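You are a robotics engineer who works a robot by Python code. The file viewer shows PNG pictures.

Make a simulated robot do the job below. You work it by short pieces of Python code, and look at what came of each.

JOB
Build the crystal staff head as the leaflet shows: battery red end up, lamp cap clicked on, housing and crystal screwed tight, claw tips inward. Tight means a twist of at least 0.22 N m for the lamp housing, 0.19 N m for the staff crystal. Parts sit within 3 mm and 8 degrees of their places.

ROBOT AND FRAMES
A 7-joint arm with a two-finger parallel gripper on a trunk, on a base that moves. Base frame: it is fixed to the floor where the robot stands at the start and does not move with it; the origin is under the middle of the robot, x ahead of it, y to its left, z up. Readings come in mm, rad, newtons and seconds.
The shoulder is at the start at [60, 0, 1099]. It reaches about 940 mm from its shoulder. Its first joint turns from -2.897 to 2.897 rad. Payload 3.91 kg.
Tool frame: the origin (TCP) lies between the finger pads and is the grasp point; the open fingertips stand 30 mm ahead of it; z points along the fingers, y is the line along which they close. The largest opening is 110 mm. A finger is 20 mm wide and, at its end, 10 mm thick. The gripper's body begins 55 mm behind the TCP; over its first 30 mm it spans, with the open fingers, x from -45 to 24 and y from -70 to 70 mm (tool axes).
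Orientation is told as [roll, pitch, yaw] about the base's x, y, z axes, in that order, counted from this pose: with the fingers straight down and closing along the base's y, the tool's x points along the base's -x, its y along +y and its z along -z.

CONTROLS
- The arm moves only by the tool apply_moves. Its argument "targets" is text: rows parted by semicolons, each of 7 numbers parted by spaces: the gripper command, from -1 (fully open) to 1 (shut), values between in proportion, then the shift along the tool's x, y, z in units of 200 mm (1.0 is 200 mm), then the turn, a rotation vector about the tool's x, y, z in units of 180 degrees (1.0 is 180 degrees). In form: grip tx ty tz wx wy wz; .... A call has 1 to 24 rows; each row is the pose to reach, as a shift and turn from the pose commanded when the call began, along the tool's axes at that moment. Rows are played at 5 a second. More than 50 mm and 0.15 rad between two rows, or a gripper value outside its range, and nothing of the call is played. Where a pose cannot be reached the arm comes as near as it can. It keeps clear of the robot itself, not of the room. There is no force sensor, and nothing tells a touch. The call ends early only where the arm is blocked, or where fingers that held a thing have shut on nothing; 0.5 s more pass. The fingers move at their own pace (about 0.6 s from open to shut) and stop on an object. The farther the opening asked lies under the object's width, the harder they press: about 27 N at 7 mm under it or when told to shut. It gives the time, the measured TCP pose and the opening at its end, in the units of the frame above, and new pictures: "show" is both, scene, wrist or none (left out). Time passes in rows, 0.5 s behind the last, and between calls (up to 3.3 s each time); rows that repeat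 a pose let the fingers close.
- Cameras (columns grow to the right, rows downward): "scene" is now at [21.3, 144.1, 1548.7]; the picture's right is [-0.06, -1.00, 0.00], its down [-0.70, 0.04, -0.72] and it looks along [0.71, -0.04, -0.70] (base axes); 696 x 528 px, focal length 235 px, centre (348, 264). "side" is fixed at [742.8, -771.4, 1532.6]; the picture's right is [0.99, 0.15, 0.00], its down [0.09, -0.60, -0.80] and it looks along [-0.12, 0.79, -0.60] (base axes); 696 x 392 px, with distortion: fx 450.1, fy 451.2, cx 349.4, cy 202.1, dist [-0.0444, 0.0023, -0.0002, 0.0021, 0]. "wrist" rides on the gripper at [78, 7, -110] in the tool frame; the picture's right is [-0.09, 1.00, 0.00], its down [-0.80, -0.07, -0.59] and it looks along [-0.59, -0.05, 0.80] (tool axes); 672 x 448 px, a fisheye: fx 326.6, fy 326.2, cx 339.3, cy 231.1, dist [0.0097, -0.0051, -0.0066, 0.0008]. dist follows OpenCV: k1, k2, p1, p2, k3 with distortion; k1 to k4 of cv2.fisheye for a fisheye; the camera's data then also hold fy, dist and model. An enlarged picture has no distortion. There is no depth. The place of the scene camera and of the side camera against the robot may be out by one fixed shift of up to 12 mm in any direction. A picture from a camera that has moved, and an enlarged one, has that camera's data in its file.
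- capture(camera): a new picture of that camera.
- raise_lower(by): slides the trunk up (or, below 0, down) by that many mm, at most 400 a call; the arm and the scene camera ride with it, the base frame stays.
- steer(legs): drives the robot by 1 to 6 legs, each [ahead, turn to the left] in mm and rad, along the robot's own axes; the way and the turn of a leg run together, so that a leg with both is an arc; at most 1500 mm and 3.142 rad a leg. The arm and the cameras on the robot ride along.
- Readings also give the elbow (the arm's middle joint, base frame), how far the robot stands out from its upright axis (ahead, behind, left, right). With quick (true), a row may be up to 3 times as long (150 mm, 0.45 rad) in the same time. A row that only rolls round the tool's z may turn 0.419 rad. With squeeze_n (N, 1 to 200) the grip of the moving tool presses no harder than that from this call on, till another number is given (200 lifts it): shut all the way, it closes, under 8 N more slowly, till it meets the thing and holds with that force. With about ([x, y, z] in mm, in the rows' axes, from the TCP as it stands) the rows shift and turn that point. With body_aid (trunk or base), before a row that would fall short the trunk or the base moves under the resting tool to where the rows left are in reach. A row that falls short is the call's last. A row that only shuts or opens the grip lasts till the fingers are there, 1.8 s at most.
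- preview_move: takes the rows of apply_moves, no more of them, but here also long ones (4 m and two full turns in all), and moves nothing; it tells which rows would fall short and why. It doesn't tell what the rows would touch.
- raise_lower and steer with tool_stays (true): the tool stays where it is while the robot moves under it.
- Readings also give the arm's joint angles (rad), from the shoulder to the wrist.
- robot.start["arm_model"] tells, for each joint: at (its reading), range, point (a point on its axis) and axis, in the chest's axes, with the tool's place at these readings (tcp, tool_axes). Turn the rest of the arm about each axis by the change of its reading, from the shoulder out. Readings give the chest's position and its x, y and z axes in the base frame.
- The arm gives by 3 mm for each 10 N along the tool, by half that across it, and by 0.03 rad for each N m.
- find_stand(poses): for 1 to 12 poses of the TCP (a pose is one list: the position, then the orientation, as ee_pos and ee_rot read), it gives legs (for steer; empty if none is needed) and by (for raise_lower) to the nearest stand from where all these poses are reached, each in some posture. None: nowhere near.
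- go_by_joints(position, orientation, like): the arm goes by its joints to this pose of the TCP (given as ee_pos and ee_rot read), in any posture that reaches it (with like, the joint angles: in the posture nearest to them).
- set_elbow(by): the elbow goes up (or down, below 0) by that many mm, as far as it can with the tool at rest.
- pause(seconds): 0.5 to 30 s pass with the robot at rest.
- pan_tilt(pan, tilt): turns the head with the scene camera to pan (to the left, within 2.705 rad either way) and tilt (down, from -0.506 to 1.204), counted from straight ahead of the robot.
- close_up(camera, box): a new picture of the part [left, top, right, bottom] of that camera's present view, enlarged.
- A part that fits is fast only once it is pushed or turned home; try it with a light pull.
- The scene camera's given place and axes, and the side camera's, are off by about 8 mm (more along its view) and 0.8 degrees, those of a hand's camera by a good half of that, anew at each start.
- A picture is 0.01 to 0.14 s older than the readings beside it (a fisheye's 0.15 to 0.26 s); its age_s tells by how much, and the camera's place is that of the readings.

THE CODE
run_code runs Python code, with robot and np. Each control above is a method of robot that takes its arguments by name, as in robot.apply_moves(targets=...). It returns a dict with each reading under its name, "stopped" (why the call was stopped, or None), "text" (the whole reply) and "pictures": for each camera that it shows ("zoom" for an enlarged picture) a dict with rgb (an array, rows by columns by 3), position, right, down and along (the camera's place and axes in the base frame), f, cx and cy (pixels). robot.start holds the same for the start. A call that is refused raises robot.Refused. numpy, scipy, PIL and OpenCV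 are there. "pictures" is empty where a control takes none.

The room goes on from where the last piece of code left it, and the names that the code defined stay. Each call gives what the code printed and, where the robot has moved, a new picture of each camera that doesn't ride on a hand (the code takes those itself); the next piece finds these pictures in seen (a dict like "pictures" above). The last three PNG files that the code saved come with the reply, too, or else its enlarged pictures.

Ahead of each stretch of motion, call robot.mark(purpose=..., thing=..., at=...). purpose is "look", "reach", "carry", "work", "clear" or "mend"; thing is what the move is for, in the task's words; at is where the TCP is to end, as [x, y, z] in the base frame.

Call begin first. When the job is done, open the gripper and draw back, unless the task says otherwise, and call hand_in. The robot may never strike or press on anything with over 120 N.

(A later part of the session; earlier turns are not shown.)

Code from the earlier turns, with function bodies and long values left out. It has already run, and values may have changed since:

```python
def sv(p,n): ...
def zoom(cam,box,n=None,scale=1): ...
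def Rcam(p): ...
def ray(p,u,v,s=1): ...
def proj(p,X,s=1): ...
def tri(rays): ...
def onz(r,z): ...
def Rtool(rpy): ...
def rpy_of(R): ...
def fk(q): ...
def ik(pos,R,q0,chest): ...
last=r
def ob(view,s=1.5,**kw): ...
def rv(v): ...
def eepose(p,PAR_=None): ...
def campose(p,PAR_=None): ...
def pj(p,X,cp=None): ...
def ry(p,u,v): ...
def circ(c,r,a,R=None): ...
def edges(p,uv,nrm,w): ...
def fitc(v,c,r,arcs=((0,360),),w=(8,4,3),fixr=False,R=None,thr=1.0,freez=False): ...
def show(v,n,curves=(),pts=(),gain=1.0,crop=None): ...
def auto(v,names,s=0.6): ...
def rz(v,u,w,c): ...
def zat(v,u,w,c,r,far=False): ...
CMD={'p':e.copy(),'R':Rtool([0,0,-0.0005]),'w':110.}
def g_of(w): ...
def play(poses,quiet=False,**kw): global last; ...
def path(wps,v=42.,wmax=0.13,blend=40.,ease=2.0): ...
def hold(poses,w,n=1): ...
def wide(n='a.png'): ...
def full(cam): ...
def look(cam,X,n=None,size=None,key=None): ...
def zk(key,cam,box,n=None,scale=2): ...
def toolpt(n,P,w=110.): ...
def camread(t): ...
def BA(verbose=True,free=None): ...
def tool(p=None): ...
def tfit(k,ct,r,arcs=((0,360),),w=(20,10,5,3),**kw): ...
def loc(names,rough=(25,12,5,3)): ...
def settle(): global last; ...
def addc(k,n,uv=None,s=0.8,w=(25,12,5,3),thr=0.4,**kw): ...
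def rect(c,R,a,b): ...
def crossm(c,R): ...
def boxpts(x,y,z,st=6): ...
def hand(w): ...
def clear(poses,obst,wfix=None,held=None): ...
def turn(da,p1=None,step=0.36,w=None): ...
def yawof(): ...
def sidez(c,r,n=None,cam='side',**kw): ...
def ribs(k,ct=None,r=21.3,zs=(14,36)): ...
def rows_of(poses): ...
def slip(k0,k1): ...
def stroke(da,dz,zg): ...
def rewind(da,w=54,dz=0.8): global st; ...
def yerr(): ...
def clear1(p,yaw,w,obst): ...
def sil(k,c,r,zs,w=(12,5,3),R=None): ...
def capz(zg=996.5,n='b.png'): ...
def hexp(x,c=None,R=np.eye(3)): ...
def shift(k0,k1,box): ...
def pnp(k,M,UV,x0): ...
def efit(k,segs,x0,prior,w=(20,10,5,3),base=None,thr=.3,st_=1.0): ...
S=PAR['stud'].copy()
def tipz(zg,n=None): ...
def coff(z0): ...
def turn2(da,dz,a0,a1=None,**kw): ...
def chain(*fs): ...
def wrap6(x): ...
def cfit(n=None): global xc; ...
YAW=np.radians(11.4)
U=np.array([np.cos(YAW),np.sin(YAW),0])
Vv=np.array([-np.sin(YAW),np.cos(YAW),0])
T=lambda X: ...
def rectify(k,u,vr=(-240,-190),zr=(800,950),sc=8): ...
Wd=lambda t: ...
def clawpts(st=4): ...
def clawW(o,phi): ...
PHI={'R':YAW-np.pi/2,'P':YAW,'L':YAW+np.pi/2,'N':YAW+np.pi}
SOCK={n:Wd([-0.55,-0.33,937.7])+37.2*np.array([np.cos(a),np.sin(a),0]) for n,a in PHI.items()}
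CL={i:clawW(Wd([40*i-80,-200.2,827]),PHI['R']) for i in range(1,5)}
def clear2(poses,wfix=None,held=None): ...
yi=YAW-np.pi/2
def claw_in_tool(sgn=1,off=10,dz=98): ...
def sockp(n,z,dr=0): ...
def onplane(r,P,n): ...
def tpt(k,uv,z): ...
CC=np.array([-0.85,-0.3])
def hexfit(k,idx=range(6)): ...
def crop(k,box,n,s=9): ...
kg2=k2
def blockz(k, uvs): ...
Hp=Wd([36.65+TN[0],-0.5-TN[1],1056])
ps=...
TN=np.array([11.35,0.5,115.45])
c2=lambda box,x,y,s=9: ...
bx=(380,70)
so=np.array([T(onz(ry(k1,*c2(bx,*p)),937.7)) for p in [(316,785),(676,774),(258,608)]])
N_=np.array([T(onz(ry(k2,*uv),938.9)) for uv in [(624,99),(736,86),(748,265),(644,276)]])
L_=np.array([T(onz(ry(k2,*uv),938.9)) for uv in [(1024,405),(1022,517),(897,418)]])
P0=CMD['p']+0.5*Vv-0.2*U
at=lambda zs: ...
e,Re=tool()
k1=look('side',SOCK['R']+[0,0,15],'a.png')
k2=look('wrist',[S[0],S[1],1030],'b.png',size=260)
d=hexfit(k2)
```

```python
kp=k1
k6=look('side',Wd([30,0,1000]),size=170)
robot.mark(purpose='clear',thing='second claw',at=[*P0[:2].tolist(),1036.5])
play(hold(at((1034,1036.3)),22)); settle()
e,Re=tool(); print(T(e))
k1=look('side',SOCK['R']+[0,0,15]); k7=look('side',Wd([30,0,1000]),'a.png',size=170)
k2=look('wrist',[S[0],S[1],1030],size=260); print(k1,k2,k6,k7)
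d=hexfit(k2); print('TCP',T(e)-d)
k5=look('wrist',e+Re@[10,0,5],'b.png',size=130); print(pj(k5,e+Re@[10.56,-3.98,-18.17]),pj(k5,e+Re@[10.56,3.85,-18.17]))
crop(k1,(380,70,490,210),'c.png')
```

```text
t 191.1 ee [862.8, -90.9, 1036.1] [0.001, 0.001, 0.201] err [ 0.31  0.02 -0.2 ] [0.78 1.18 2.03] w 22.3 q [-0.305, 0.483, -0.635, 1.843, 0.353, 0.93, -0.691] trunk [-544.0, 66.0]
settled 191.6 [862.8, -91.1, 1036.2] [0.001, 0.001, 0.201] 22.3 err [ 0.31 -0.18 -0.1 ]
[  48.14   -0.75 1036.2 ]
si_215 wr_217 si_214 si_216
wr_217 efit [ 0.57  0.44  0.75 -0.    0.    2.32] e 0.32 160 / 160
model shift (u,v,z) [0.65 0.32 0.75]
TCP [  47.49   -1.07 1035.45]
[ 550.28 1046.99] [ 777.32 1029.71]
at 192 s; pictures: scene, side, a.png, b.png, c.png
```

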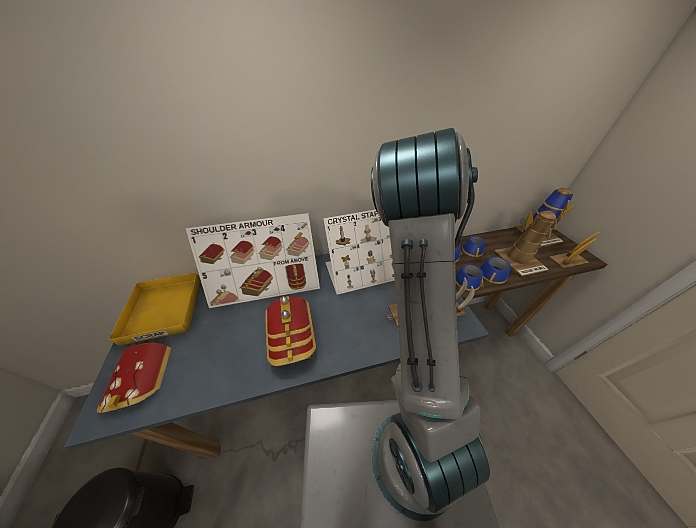

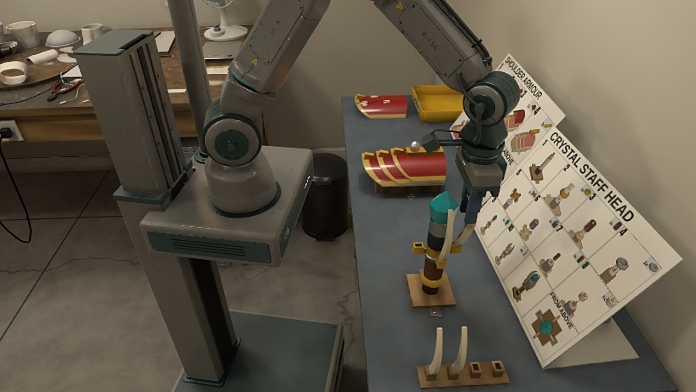

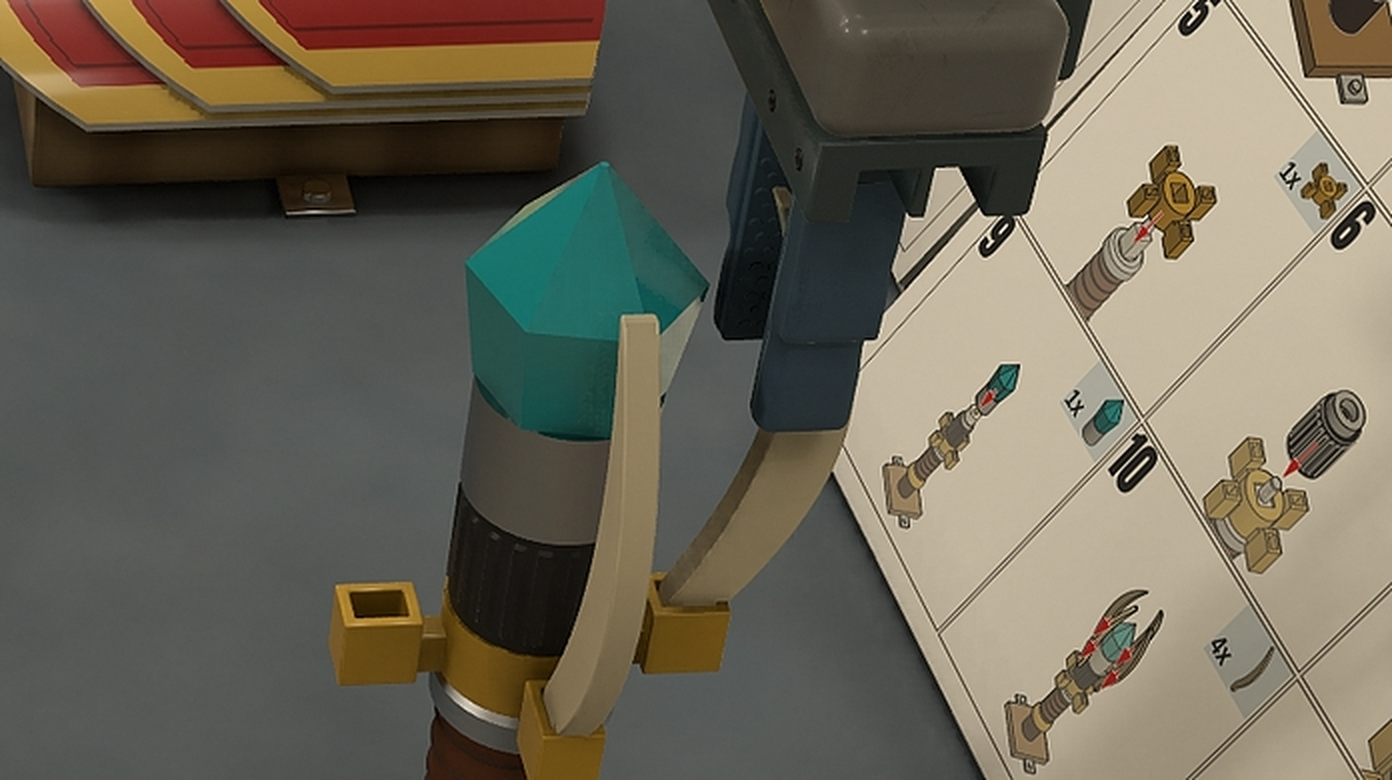

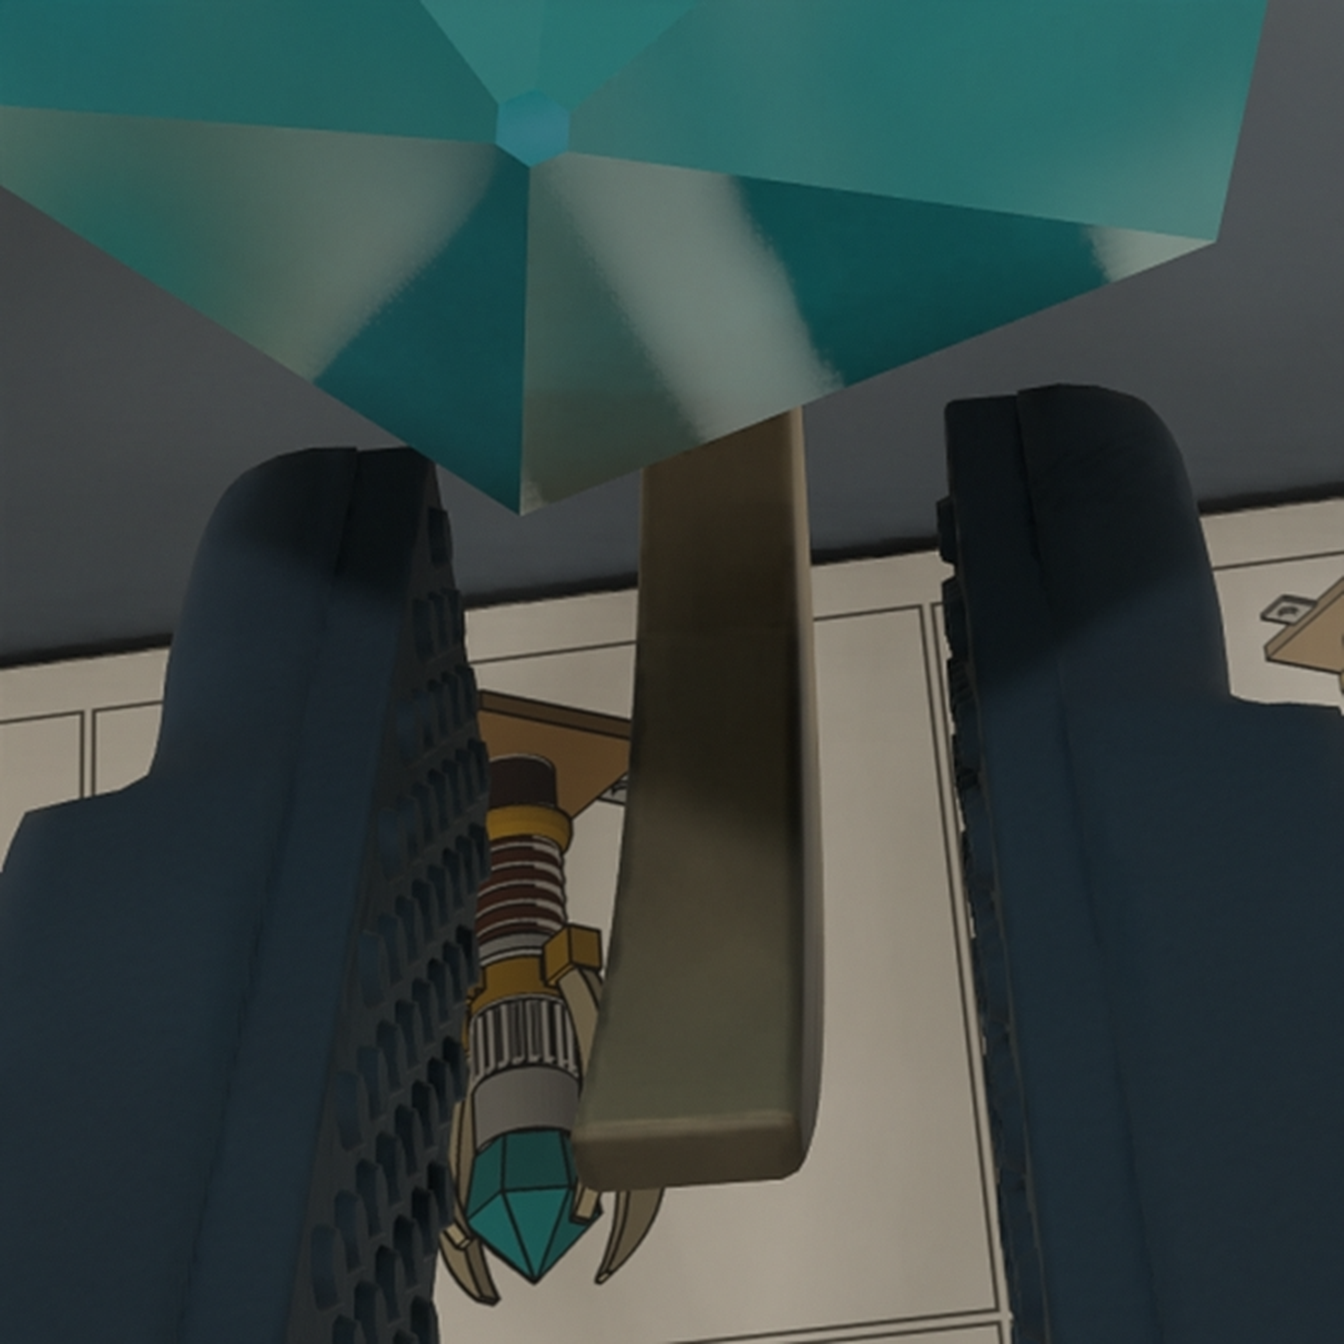

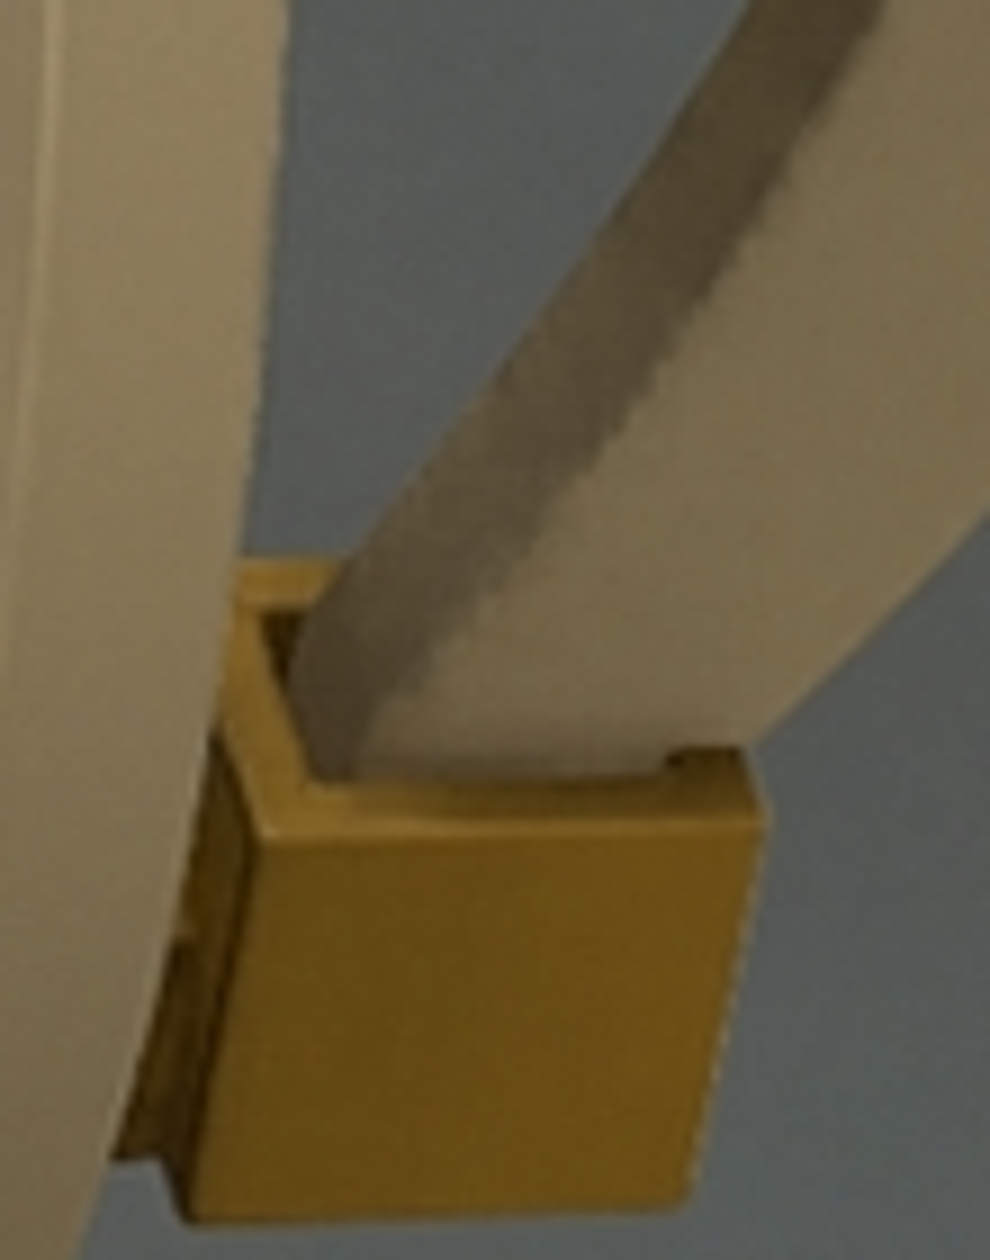

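```python
print(T(e+Re@tpt(k5,(688,1127),-19.2))-d-[*CC,0])
CL['P']=clawW(SOCK['P'],PHI['P'])
G=Wd([0.2,-209.6,925])
ps=path([(Wd([100,-0.7,1039]),None,None),(Wd([84,-90,1034]),YAW-0.7,None),(Wd([8,-192,1016]),yi,None),(Wd([0.2,-209.6,988]),None,None),(G,None,None)],v=34,blend=18,ease=3)
for p,R,w in ps: print(T(p),np.round(np.arctan2(-R[1,0],-R[0,0]),3))
b=clear2(ps)
print(robot.preview_move(targets=rows_of(ps))['text'])
# preview of the later stretches
lp=[(G,Rtool([0,0,yi]),0),(Wd([-60,-100,1065]),Rtool([0,0,yi+1.2]),0),(Wd([-70,20,1072]),Rtool([0,0,yi+2.4]),0),(Wd([-.5,47,1056]),Rtool([0,0,yi+np.pi]),0)]
print(robot.preview_move(targets=rows_of(lp))['text'])
```

```text
[  40.94   -0.35 1054.66]
[  56.93   -0.55 1036.77] 0.199
[  77.3    -0.62 1037.82] 0.199
[  96.7    -8.89 1038.45] 0.149
[  95.89  -23.67 1037.71] 0.019
[  92.91  -40.25 1036.79] -0.111
[  89.94  -56.83 1035.86] -0.241
[  86.97  -73.4  1034.93] -0.371
[  82.13  -89.14 1033.62] -0.501
[  72.66 -105.21 1031.32] -0.631
[  61.32 -120.44 1028.63] -0.761
[  49.98 -135.66 1025.94] -0.891
[  38.63 -150.89 1023.26] -1.021
[  27.29 -166.11 1020.57] -1.151
[  16.06 -181.25 1017.7 ] -1.281
[   5.74 -197.42 1006.71] -1.372
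[   0.31 -209.35  975.98] -1.372
[   0.2  -209.6   947.66] -1.372
[   0.2  -209.6   930.67] -1.372
[   0.2 -209.6  925. ] -1.372
19 rows; clearances {'cross': 68.8, 'crys': 15.2, 'tip': 28.2, 'leaflet': 146.3}
  claws {1: 7.2, 2: 6.8, 'R': 38.5, 'P': 6.8}
every row is in reach
every row is in reach
at 192 s; pictures: scene, side
```

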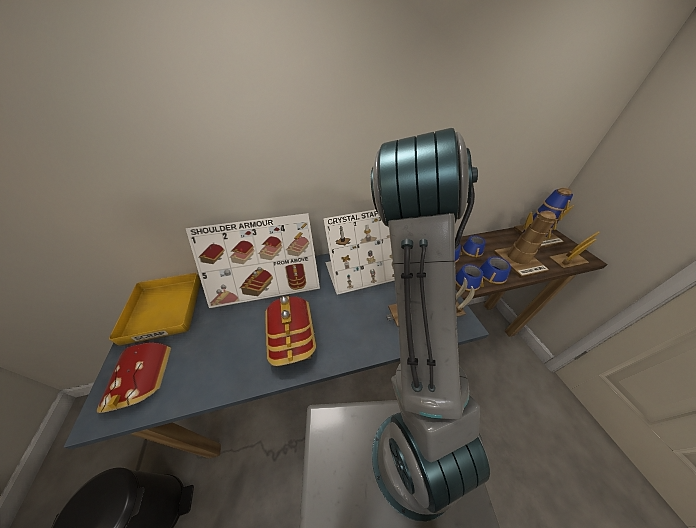

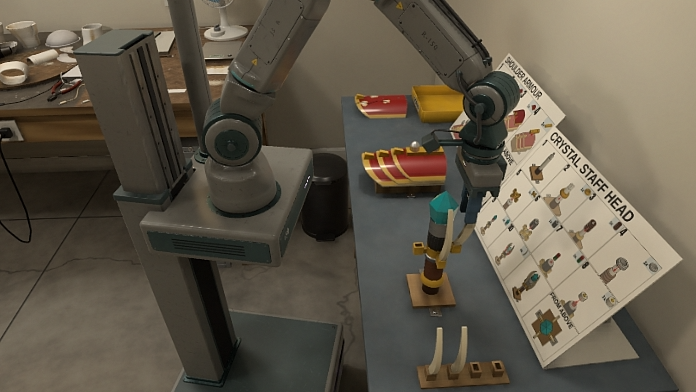

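```python
robot.mark(purpose='reach',thing='third claw',at=G.tolist())
play(ps)
e,Re=tool(); print(T(e))
k1=look('side',Wd([10,-30,990]),'a.png',size=190)
k3=look('side',Wd([0,-205,880]),'b.png',size=130)
k2=look('wrist',Wd([0,-205,890]),'c.png',size=220); print(k1,k3,k2)
print([pj(k2,e+Re@x).round().tolist() for x in [[9.69,-3.9,-18.62],[9.68,3.9,-18.62],[16.17,-3.71,98.37],[16.02,4.01,98.36]]])
```

```text
t 195.9 ee [857.9, -305.0, 925.5] [0.001, 0.0, -1.371] err [0.81 0.3  0.5 ] [ 0.2  -0.98  0.83] w 22.3 q [0.033, 0.932, -0.838, 1.614, 0.805, 0.974, 0.222] trunk [-544.0, 66.0]
[   1.06 -209.47  925.5 ]
si_219 si_220 wr_221
[[616.0, 1052.0], [738.0, 1043.0], [657.0, 378.0], [724.0, 373.0]]
at 196 s; pictures: scene, side, a.png, b.png, c.png
```

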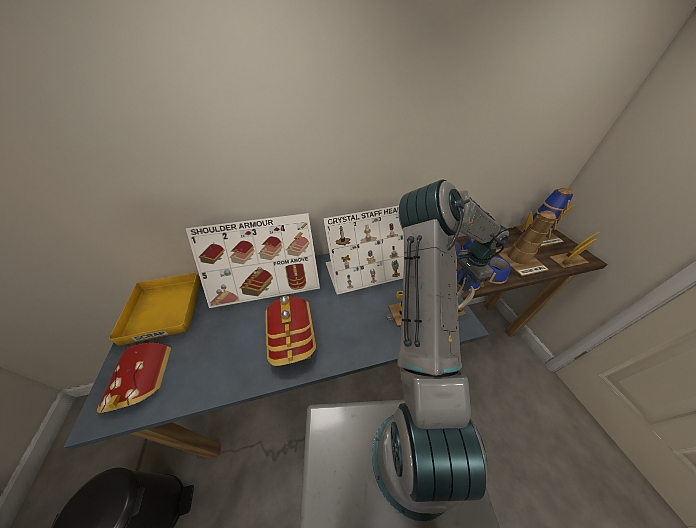

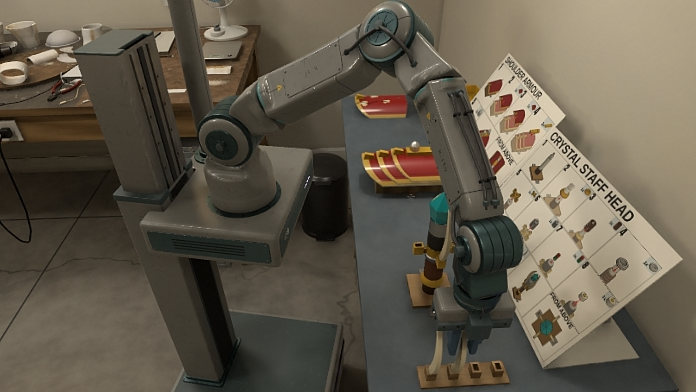

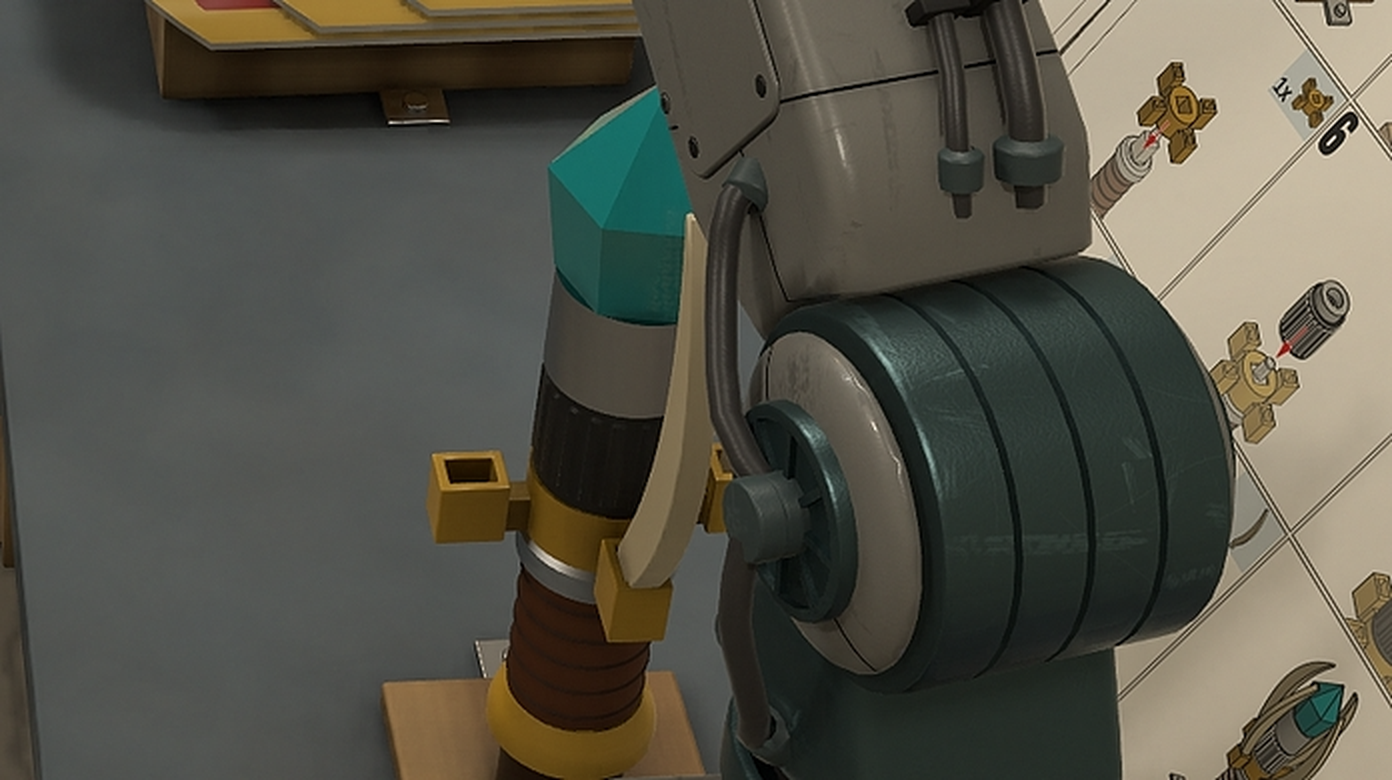

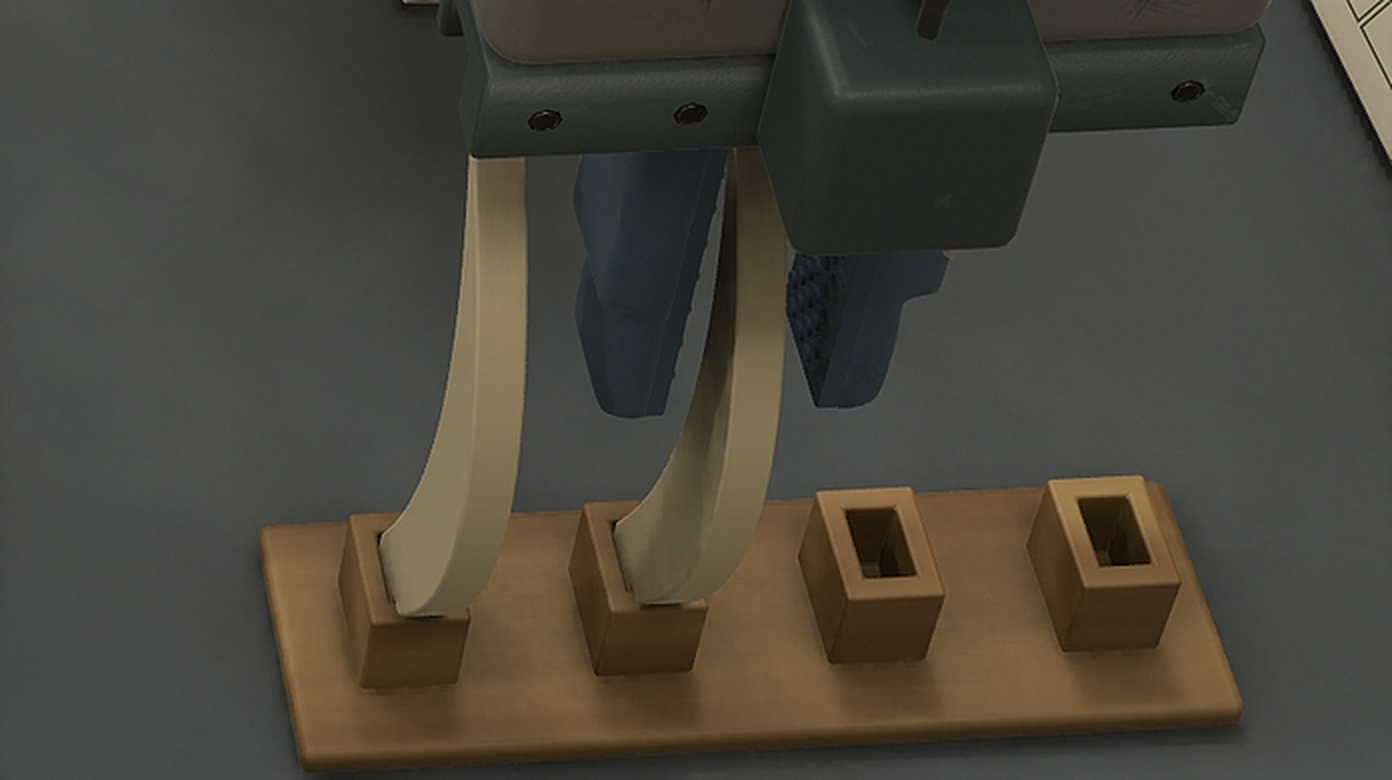

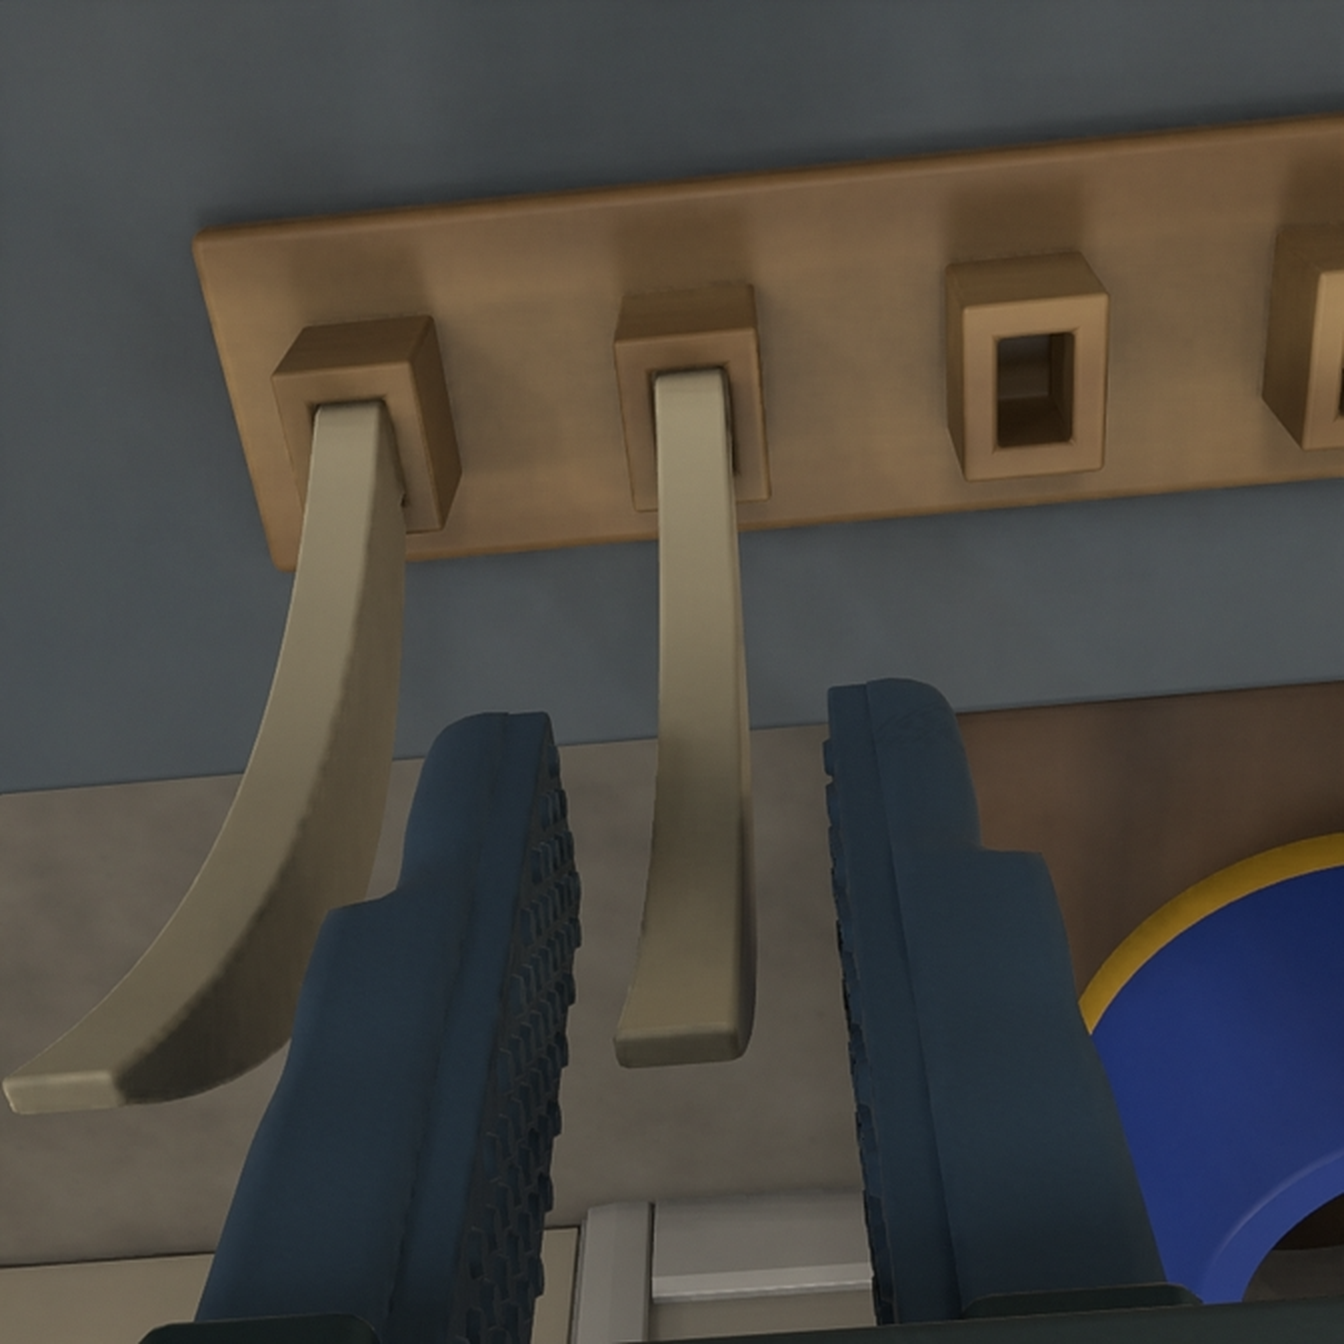

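```python
play(hold([],0))
k2=look('wrist',Wd([0,-205,890]),'c.png',size=220); kg3=k2; print(k2)
e,Re=tool()
print([pj(k2,e+Re@x).round().tolist() for x in [[9.69,-3.72,-18.62],[9.68,3.99,-18.62],[16.17,-3.71,98.37],[16.02,4.01,98.36]]])
```

```text
t 196.5 ee [857.9, -305.0, 925.4] [-0.001, 0.0, -1.371] err [0.81 0.3  0.4 ] [-0.2   0.98  0.83] w 7.4 q [0.033, 0.932, -0.838, 1.614, 0.805, 0.974, 0.223] trunk [-544.0, 66.0]
wr_222
[[619.0, 1052.0], [740.0, 1043.0], [657.0, 378.0], [724.0, 373.0]]
at 197 s; pictures: scene, side, c.png
```

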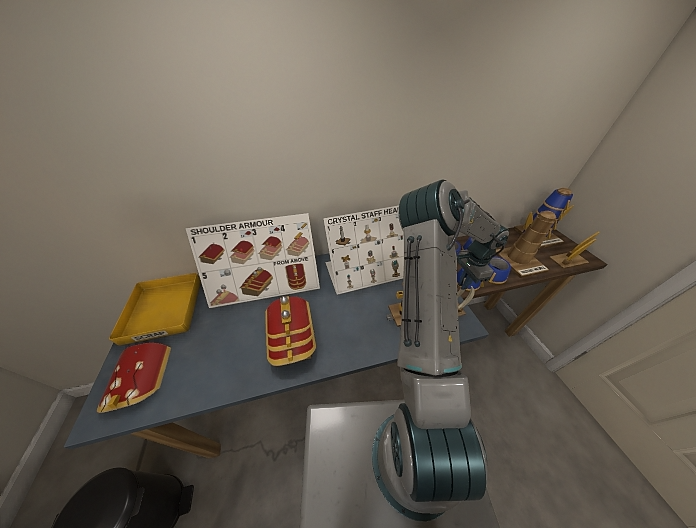

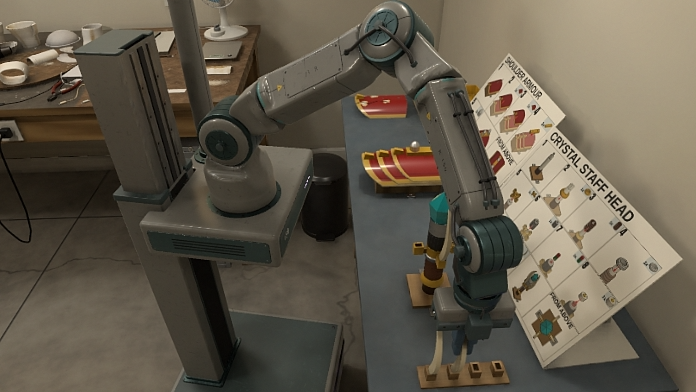

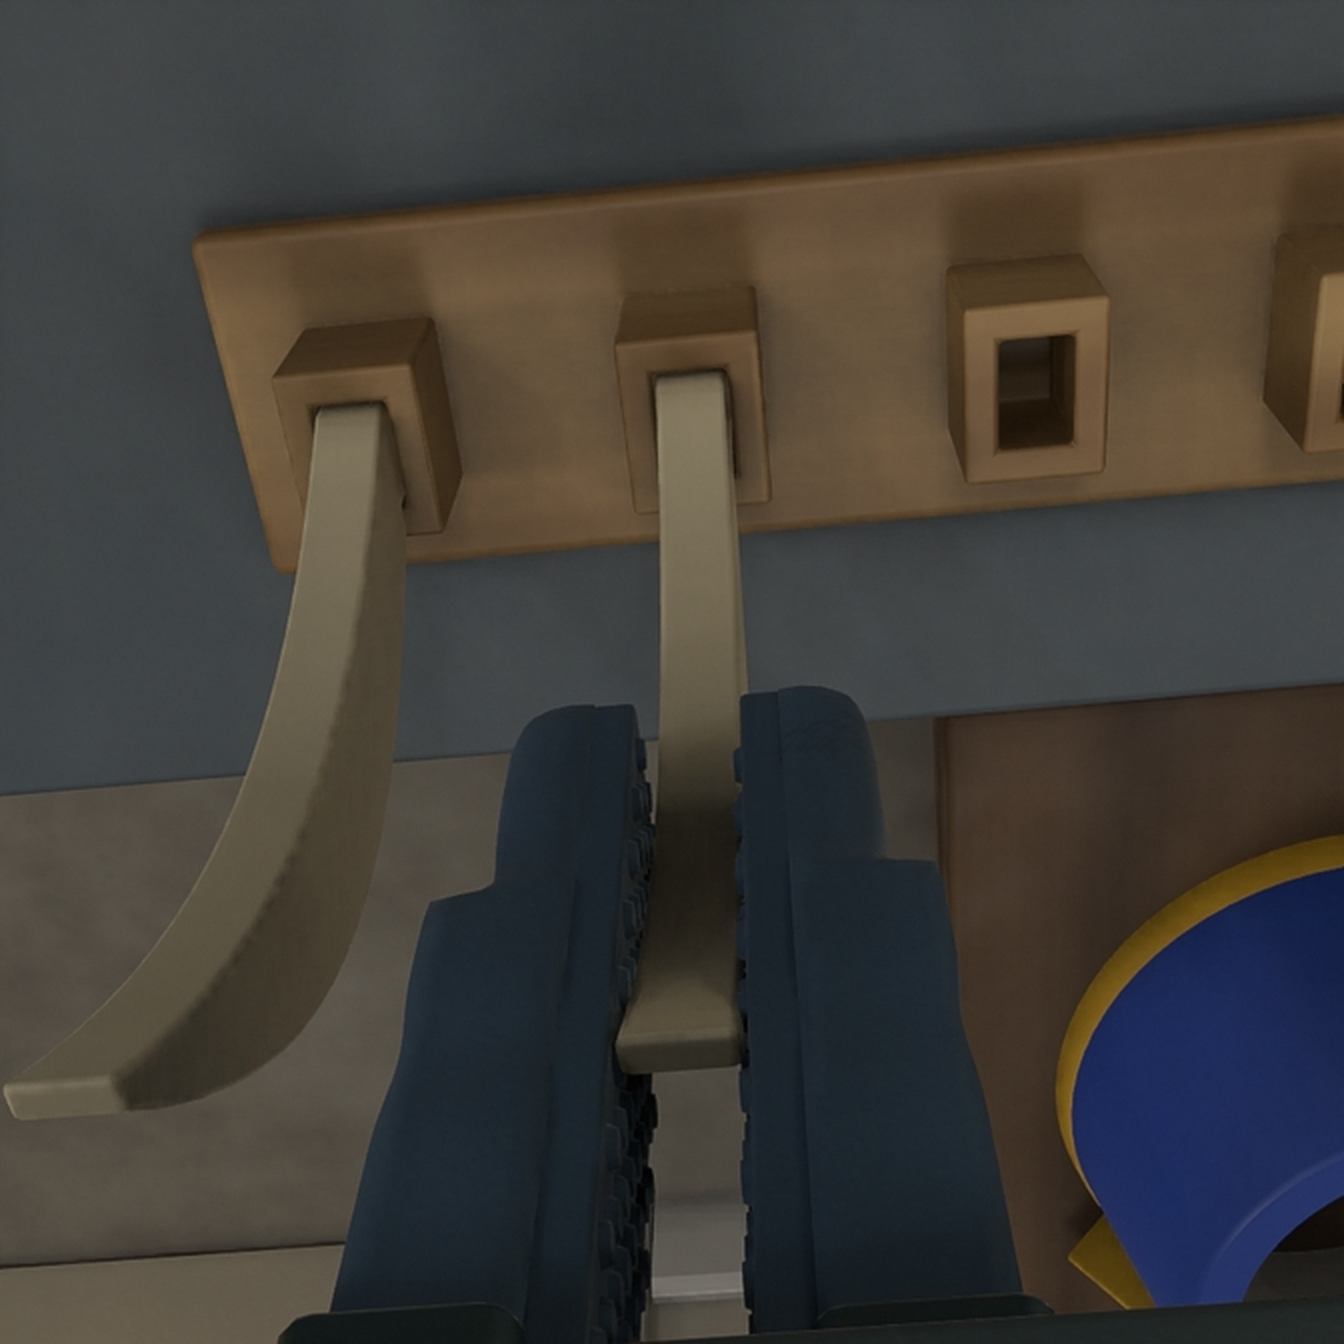

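```python
print(blockz(kg3,[(274,377),(615,344)])[2],blockz(kg3,[(409,364),(757,331)])[2])
print([tpt(k2,uv,-18.62) for uv in [(617,1044),(739,1035)]],[tpt(k2,uv,98.37) for uv in [(656,377),(724,372)]])
def inhand(k,tips,shs):
    # height from the condition that the claw stands as the first one did
    f=lambda dz:np.mean([tpt(k,uv,-18.62+dz) for uv in tips],0)[0]-np.mean([tpt(k,uv,98.37+dz) for uv in shs],0)[0]+6.41
    dz=f(0)/(f(0)-f(1)); sh=np.mean([tpt(k,uv,98.37+dz) for uv in shs],0); return np.array([9.9+sh[0]-16.1,sh[1],115+dz])
print(inhand(kg2,[(593,1067),(716,1058)],[(639,399),(706,393)]))
TN=inhand(k2,[(617,1044),(739,1035)],[(656,377),(724,372)]); print(TN)
CL.pop(2,None); HC=claw_in_tool(1,TN[0],98.5)
Hp=Wd([-0.6+TN[1],36.8+TN[0],1056]); yL=yi+np.pi
ps=path([(G+[0,0,62],None,None),(Wd([-58,-100,1066]),yi+1.1,None),(Wd([-74,0,1072]),yi+2.0,None),(Wd([-44,58,1072]),yi+2.7,None),(Wd([-8,58,1071]),yL,None),(Hp+[0,0,11],None,None),(Hp,None,None)],v=30,wmax=.145,blend=26,ease=3)
for p,R,w in ps: print(T(p),np.round(np.arctan2(-R[1,0],-R[0,0]),3))
b=clear2(ps,8,HC)
print(robot.preview_move(targets=rows_of(ps[1::2]+ps[-1:]))['text'])
```

```text
39.76841929148611 40.25160005382463
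[array([ 10.33,  -3.74, -18.62]), array([ 10.31,   4.  , -18.62])] [array([16.34, -3.78, 98.37]), array([16.18,  4.05, 98.37])]
[ 11.63   0.55 114.32]
[  9.76   0.09 116.  ]
[   0.2  -209.6   932.74] -1.372
[   0.2  -209.6   950.17] -1.372
[  -0.95 -207.44  977.01] -1.372
[  -5.84 -198.23  993.78] -1.268
[ -12.7  -185.3  1004.51] -1.128
[ -20.13 -171.32 1014.59] -0.988
[ -27.55 -157.34 1024.67] -0.847
[ -34.98 -143.35 1034.75] -0.707
[ -42.41 -129.37 1044.83] -0.567
[ -49.77 -115.32 1054.78] -0.426
[ -55.93 -100.05 1062.32] -0.286
[ -59.93  -85.65 1066.21] -0.146
[ -62.74  -70.37 1067.78] -0.005
[ -65.24  -54.78 1068.71] 0.135
[ -67.73  -39.18 1069.65] 0.276
[ -70.2   -23.59 1070.58] 0.416
[ -70.82   -8.29 1071.34] 0.556
[ -68.78    5.31 1071.78] 0.697
[ -64.8    17.26 1071.98] 0.837
[ -59.04   28.93 1072.  ] 0.977
[ -52.93   40.21 1071.99] 1.118
[ -46.16   48.95 1071.93] 1.258
[ -37.58   55.31 1071.78] 1.398
[ -26.84   57.99 1071.52] 1.539
[ -16.63   57.5  1071.08] 1.679
[  -6.63   54.54 1069.82] 1.77
[  -0.67   46.8  1060.82] 1.77
[  -0.51   46.56 1056.  ] 1.77
28 rows; clearances {'cross': 1.8, 'crys': 4.0, 'tip': 17.0, 'leaflet': 161.0}
  claws {1: 14.2, 'R': 39.5, 'P': 36.5}
every row is in reach
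at 197 s; pictures: scene, side
```

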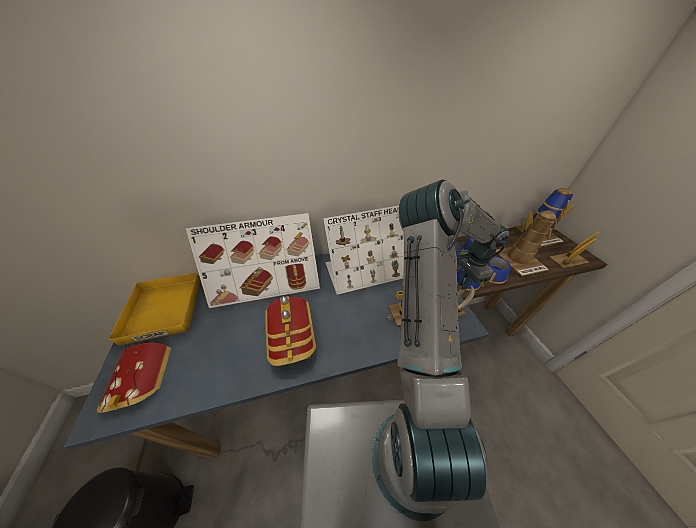

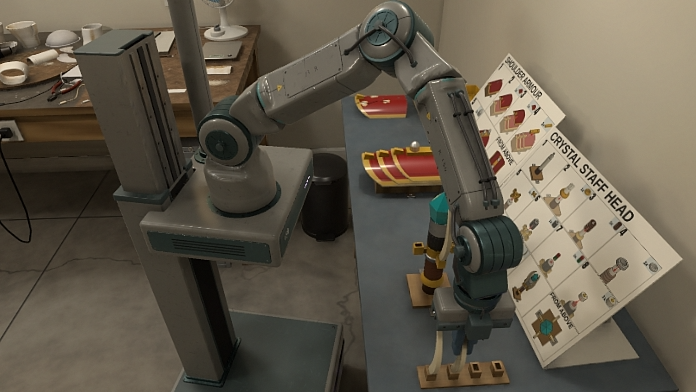

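```python
Hp[2]=1057
ps=path([(G+[0,0,62],None,None),(Wd([-58,-100,1066]),yi+1.1,None),(Wd([-74,0,1072]),yi+2.0,None),(Wd([-44,58,1072]),yi+2.7,None),(Wd([-8,58,1071]),yL,None),(Hp+[0,0,11],None,None),(Hp,None,None)],v=30,wmax=.145,blend=26,ease=3)
robot.mark(purpose='carry',thing='third claw',at=[*Hp[:2].tolist(),1037])
play(ps); settle()
e,Re=tool(); print(T(e))
k1=look('side',SOCK['L']+[0,0,40],'a.png',size=150)
k2=look('wrist',[S[0],S[1],1030],'b.png',size=260)
k3=look('scene',SOCK['L']+[0,0,20],'c.png'); print(k1,k2,k3)
d=hexfit(k2); print('tenon rel cross',T(e+Re@TN)-d-[*CC,0])
```

```text
t 201.7 ee [777.6, -48.2, 1072.0] [0.004, 0.001, 1.538] err [0.04 0.17 0.47] [-0.87  4.03  1.03] w 7.4 q [-0.307, 0.173, -0.469, 2.098, 0.099, 0.895, -1.759] trunk [-544.0, 66.0]
t 202.9 ee [806.5, -52.7, 1057.2] [-0.003, 0.002, 1.765] err [0.74 1.63 0.2 ] [-1.38 -3.33 -4.76] w 7.4 q [-0.291, 0.269, -0.478, 2.03, 0.161, 0.873, -2.044] trunk [-544.0, 66.0]
settled 203.4 [806.5, -52.8, 1057.4] [-0.003, 0.002, 1.765] 7.4 err [0.74 1.53 0.4 ]
[   0.52   47.92 1057.4 ]
si_223 wr_224 sc_225
wr_224 efit [0.34 0.95 1.12 0.   0.   0.37] e 0.24 160 / 160
model shift (u,v,z) [0.52 0.87 1.12]
tenon rel cross [  1.05  37.36 940.3 ]
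at 203 s; pictures: scene, side, a.png, b.png, c.png
```

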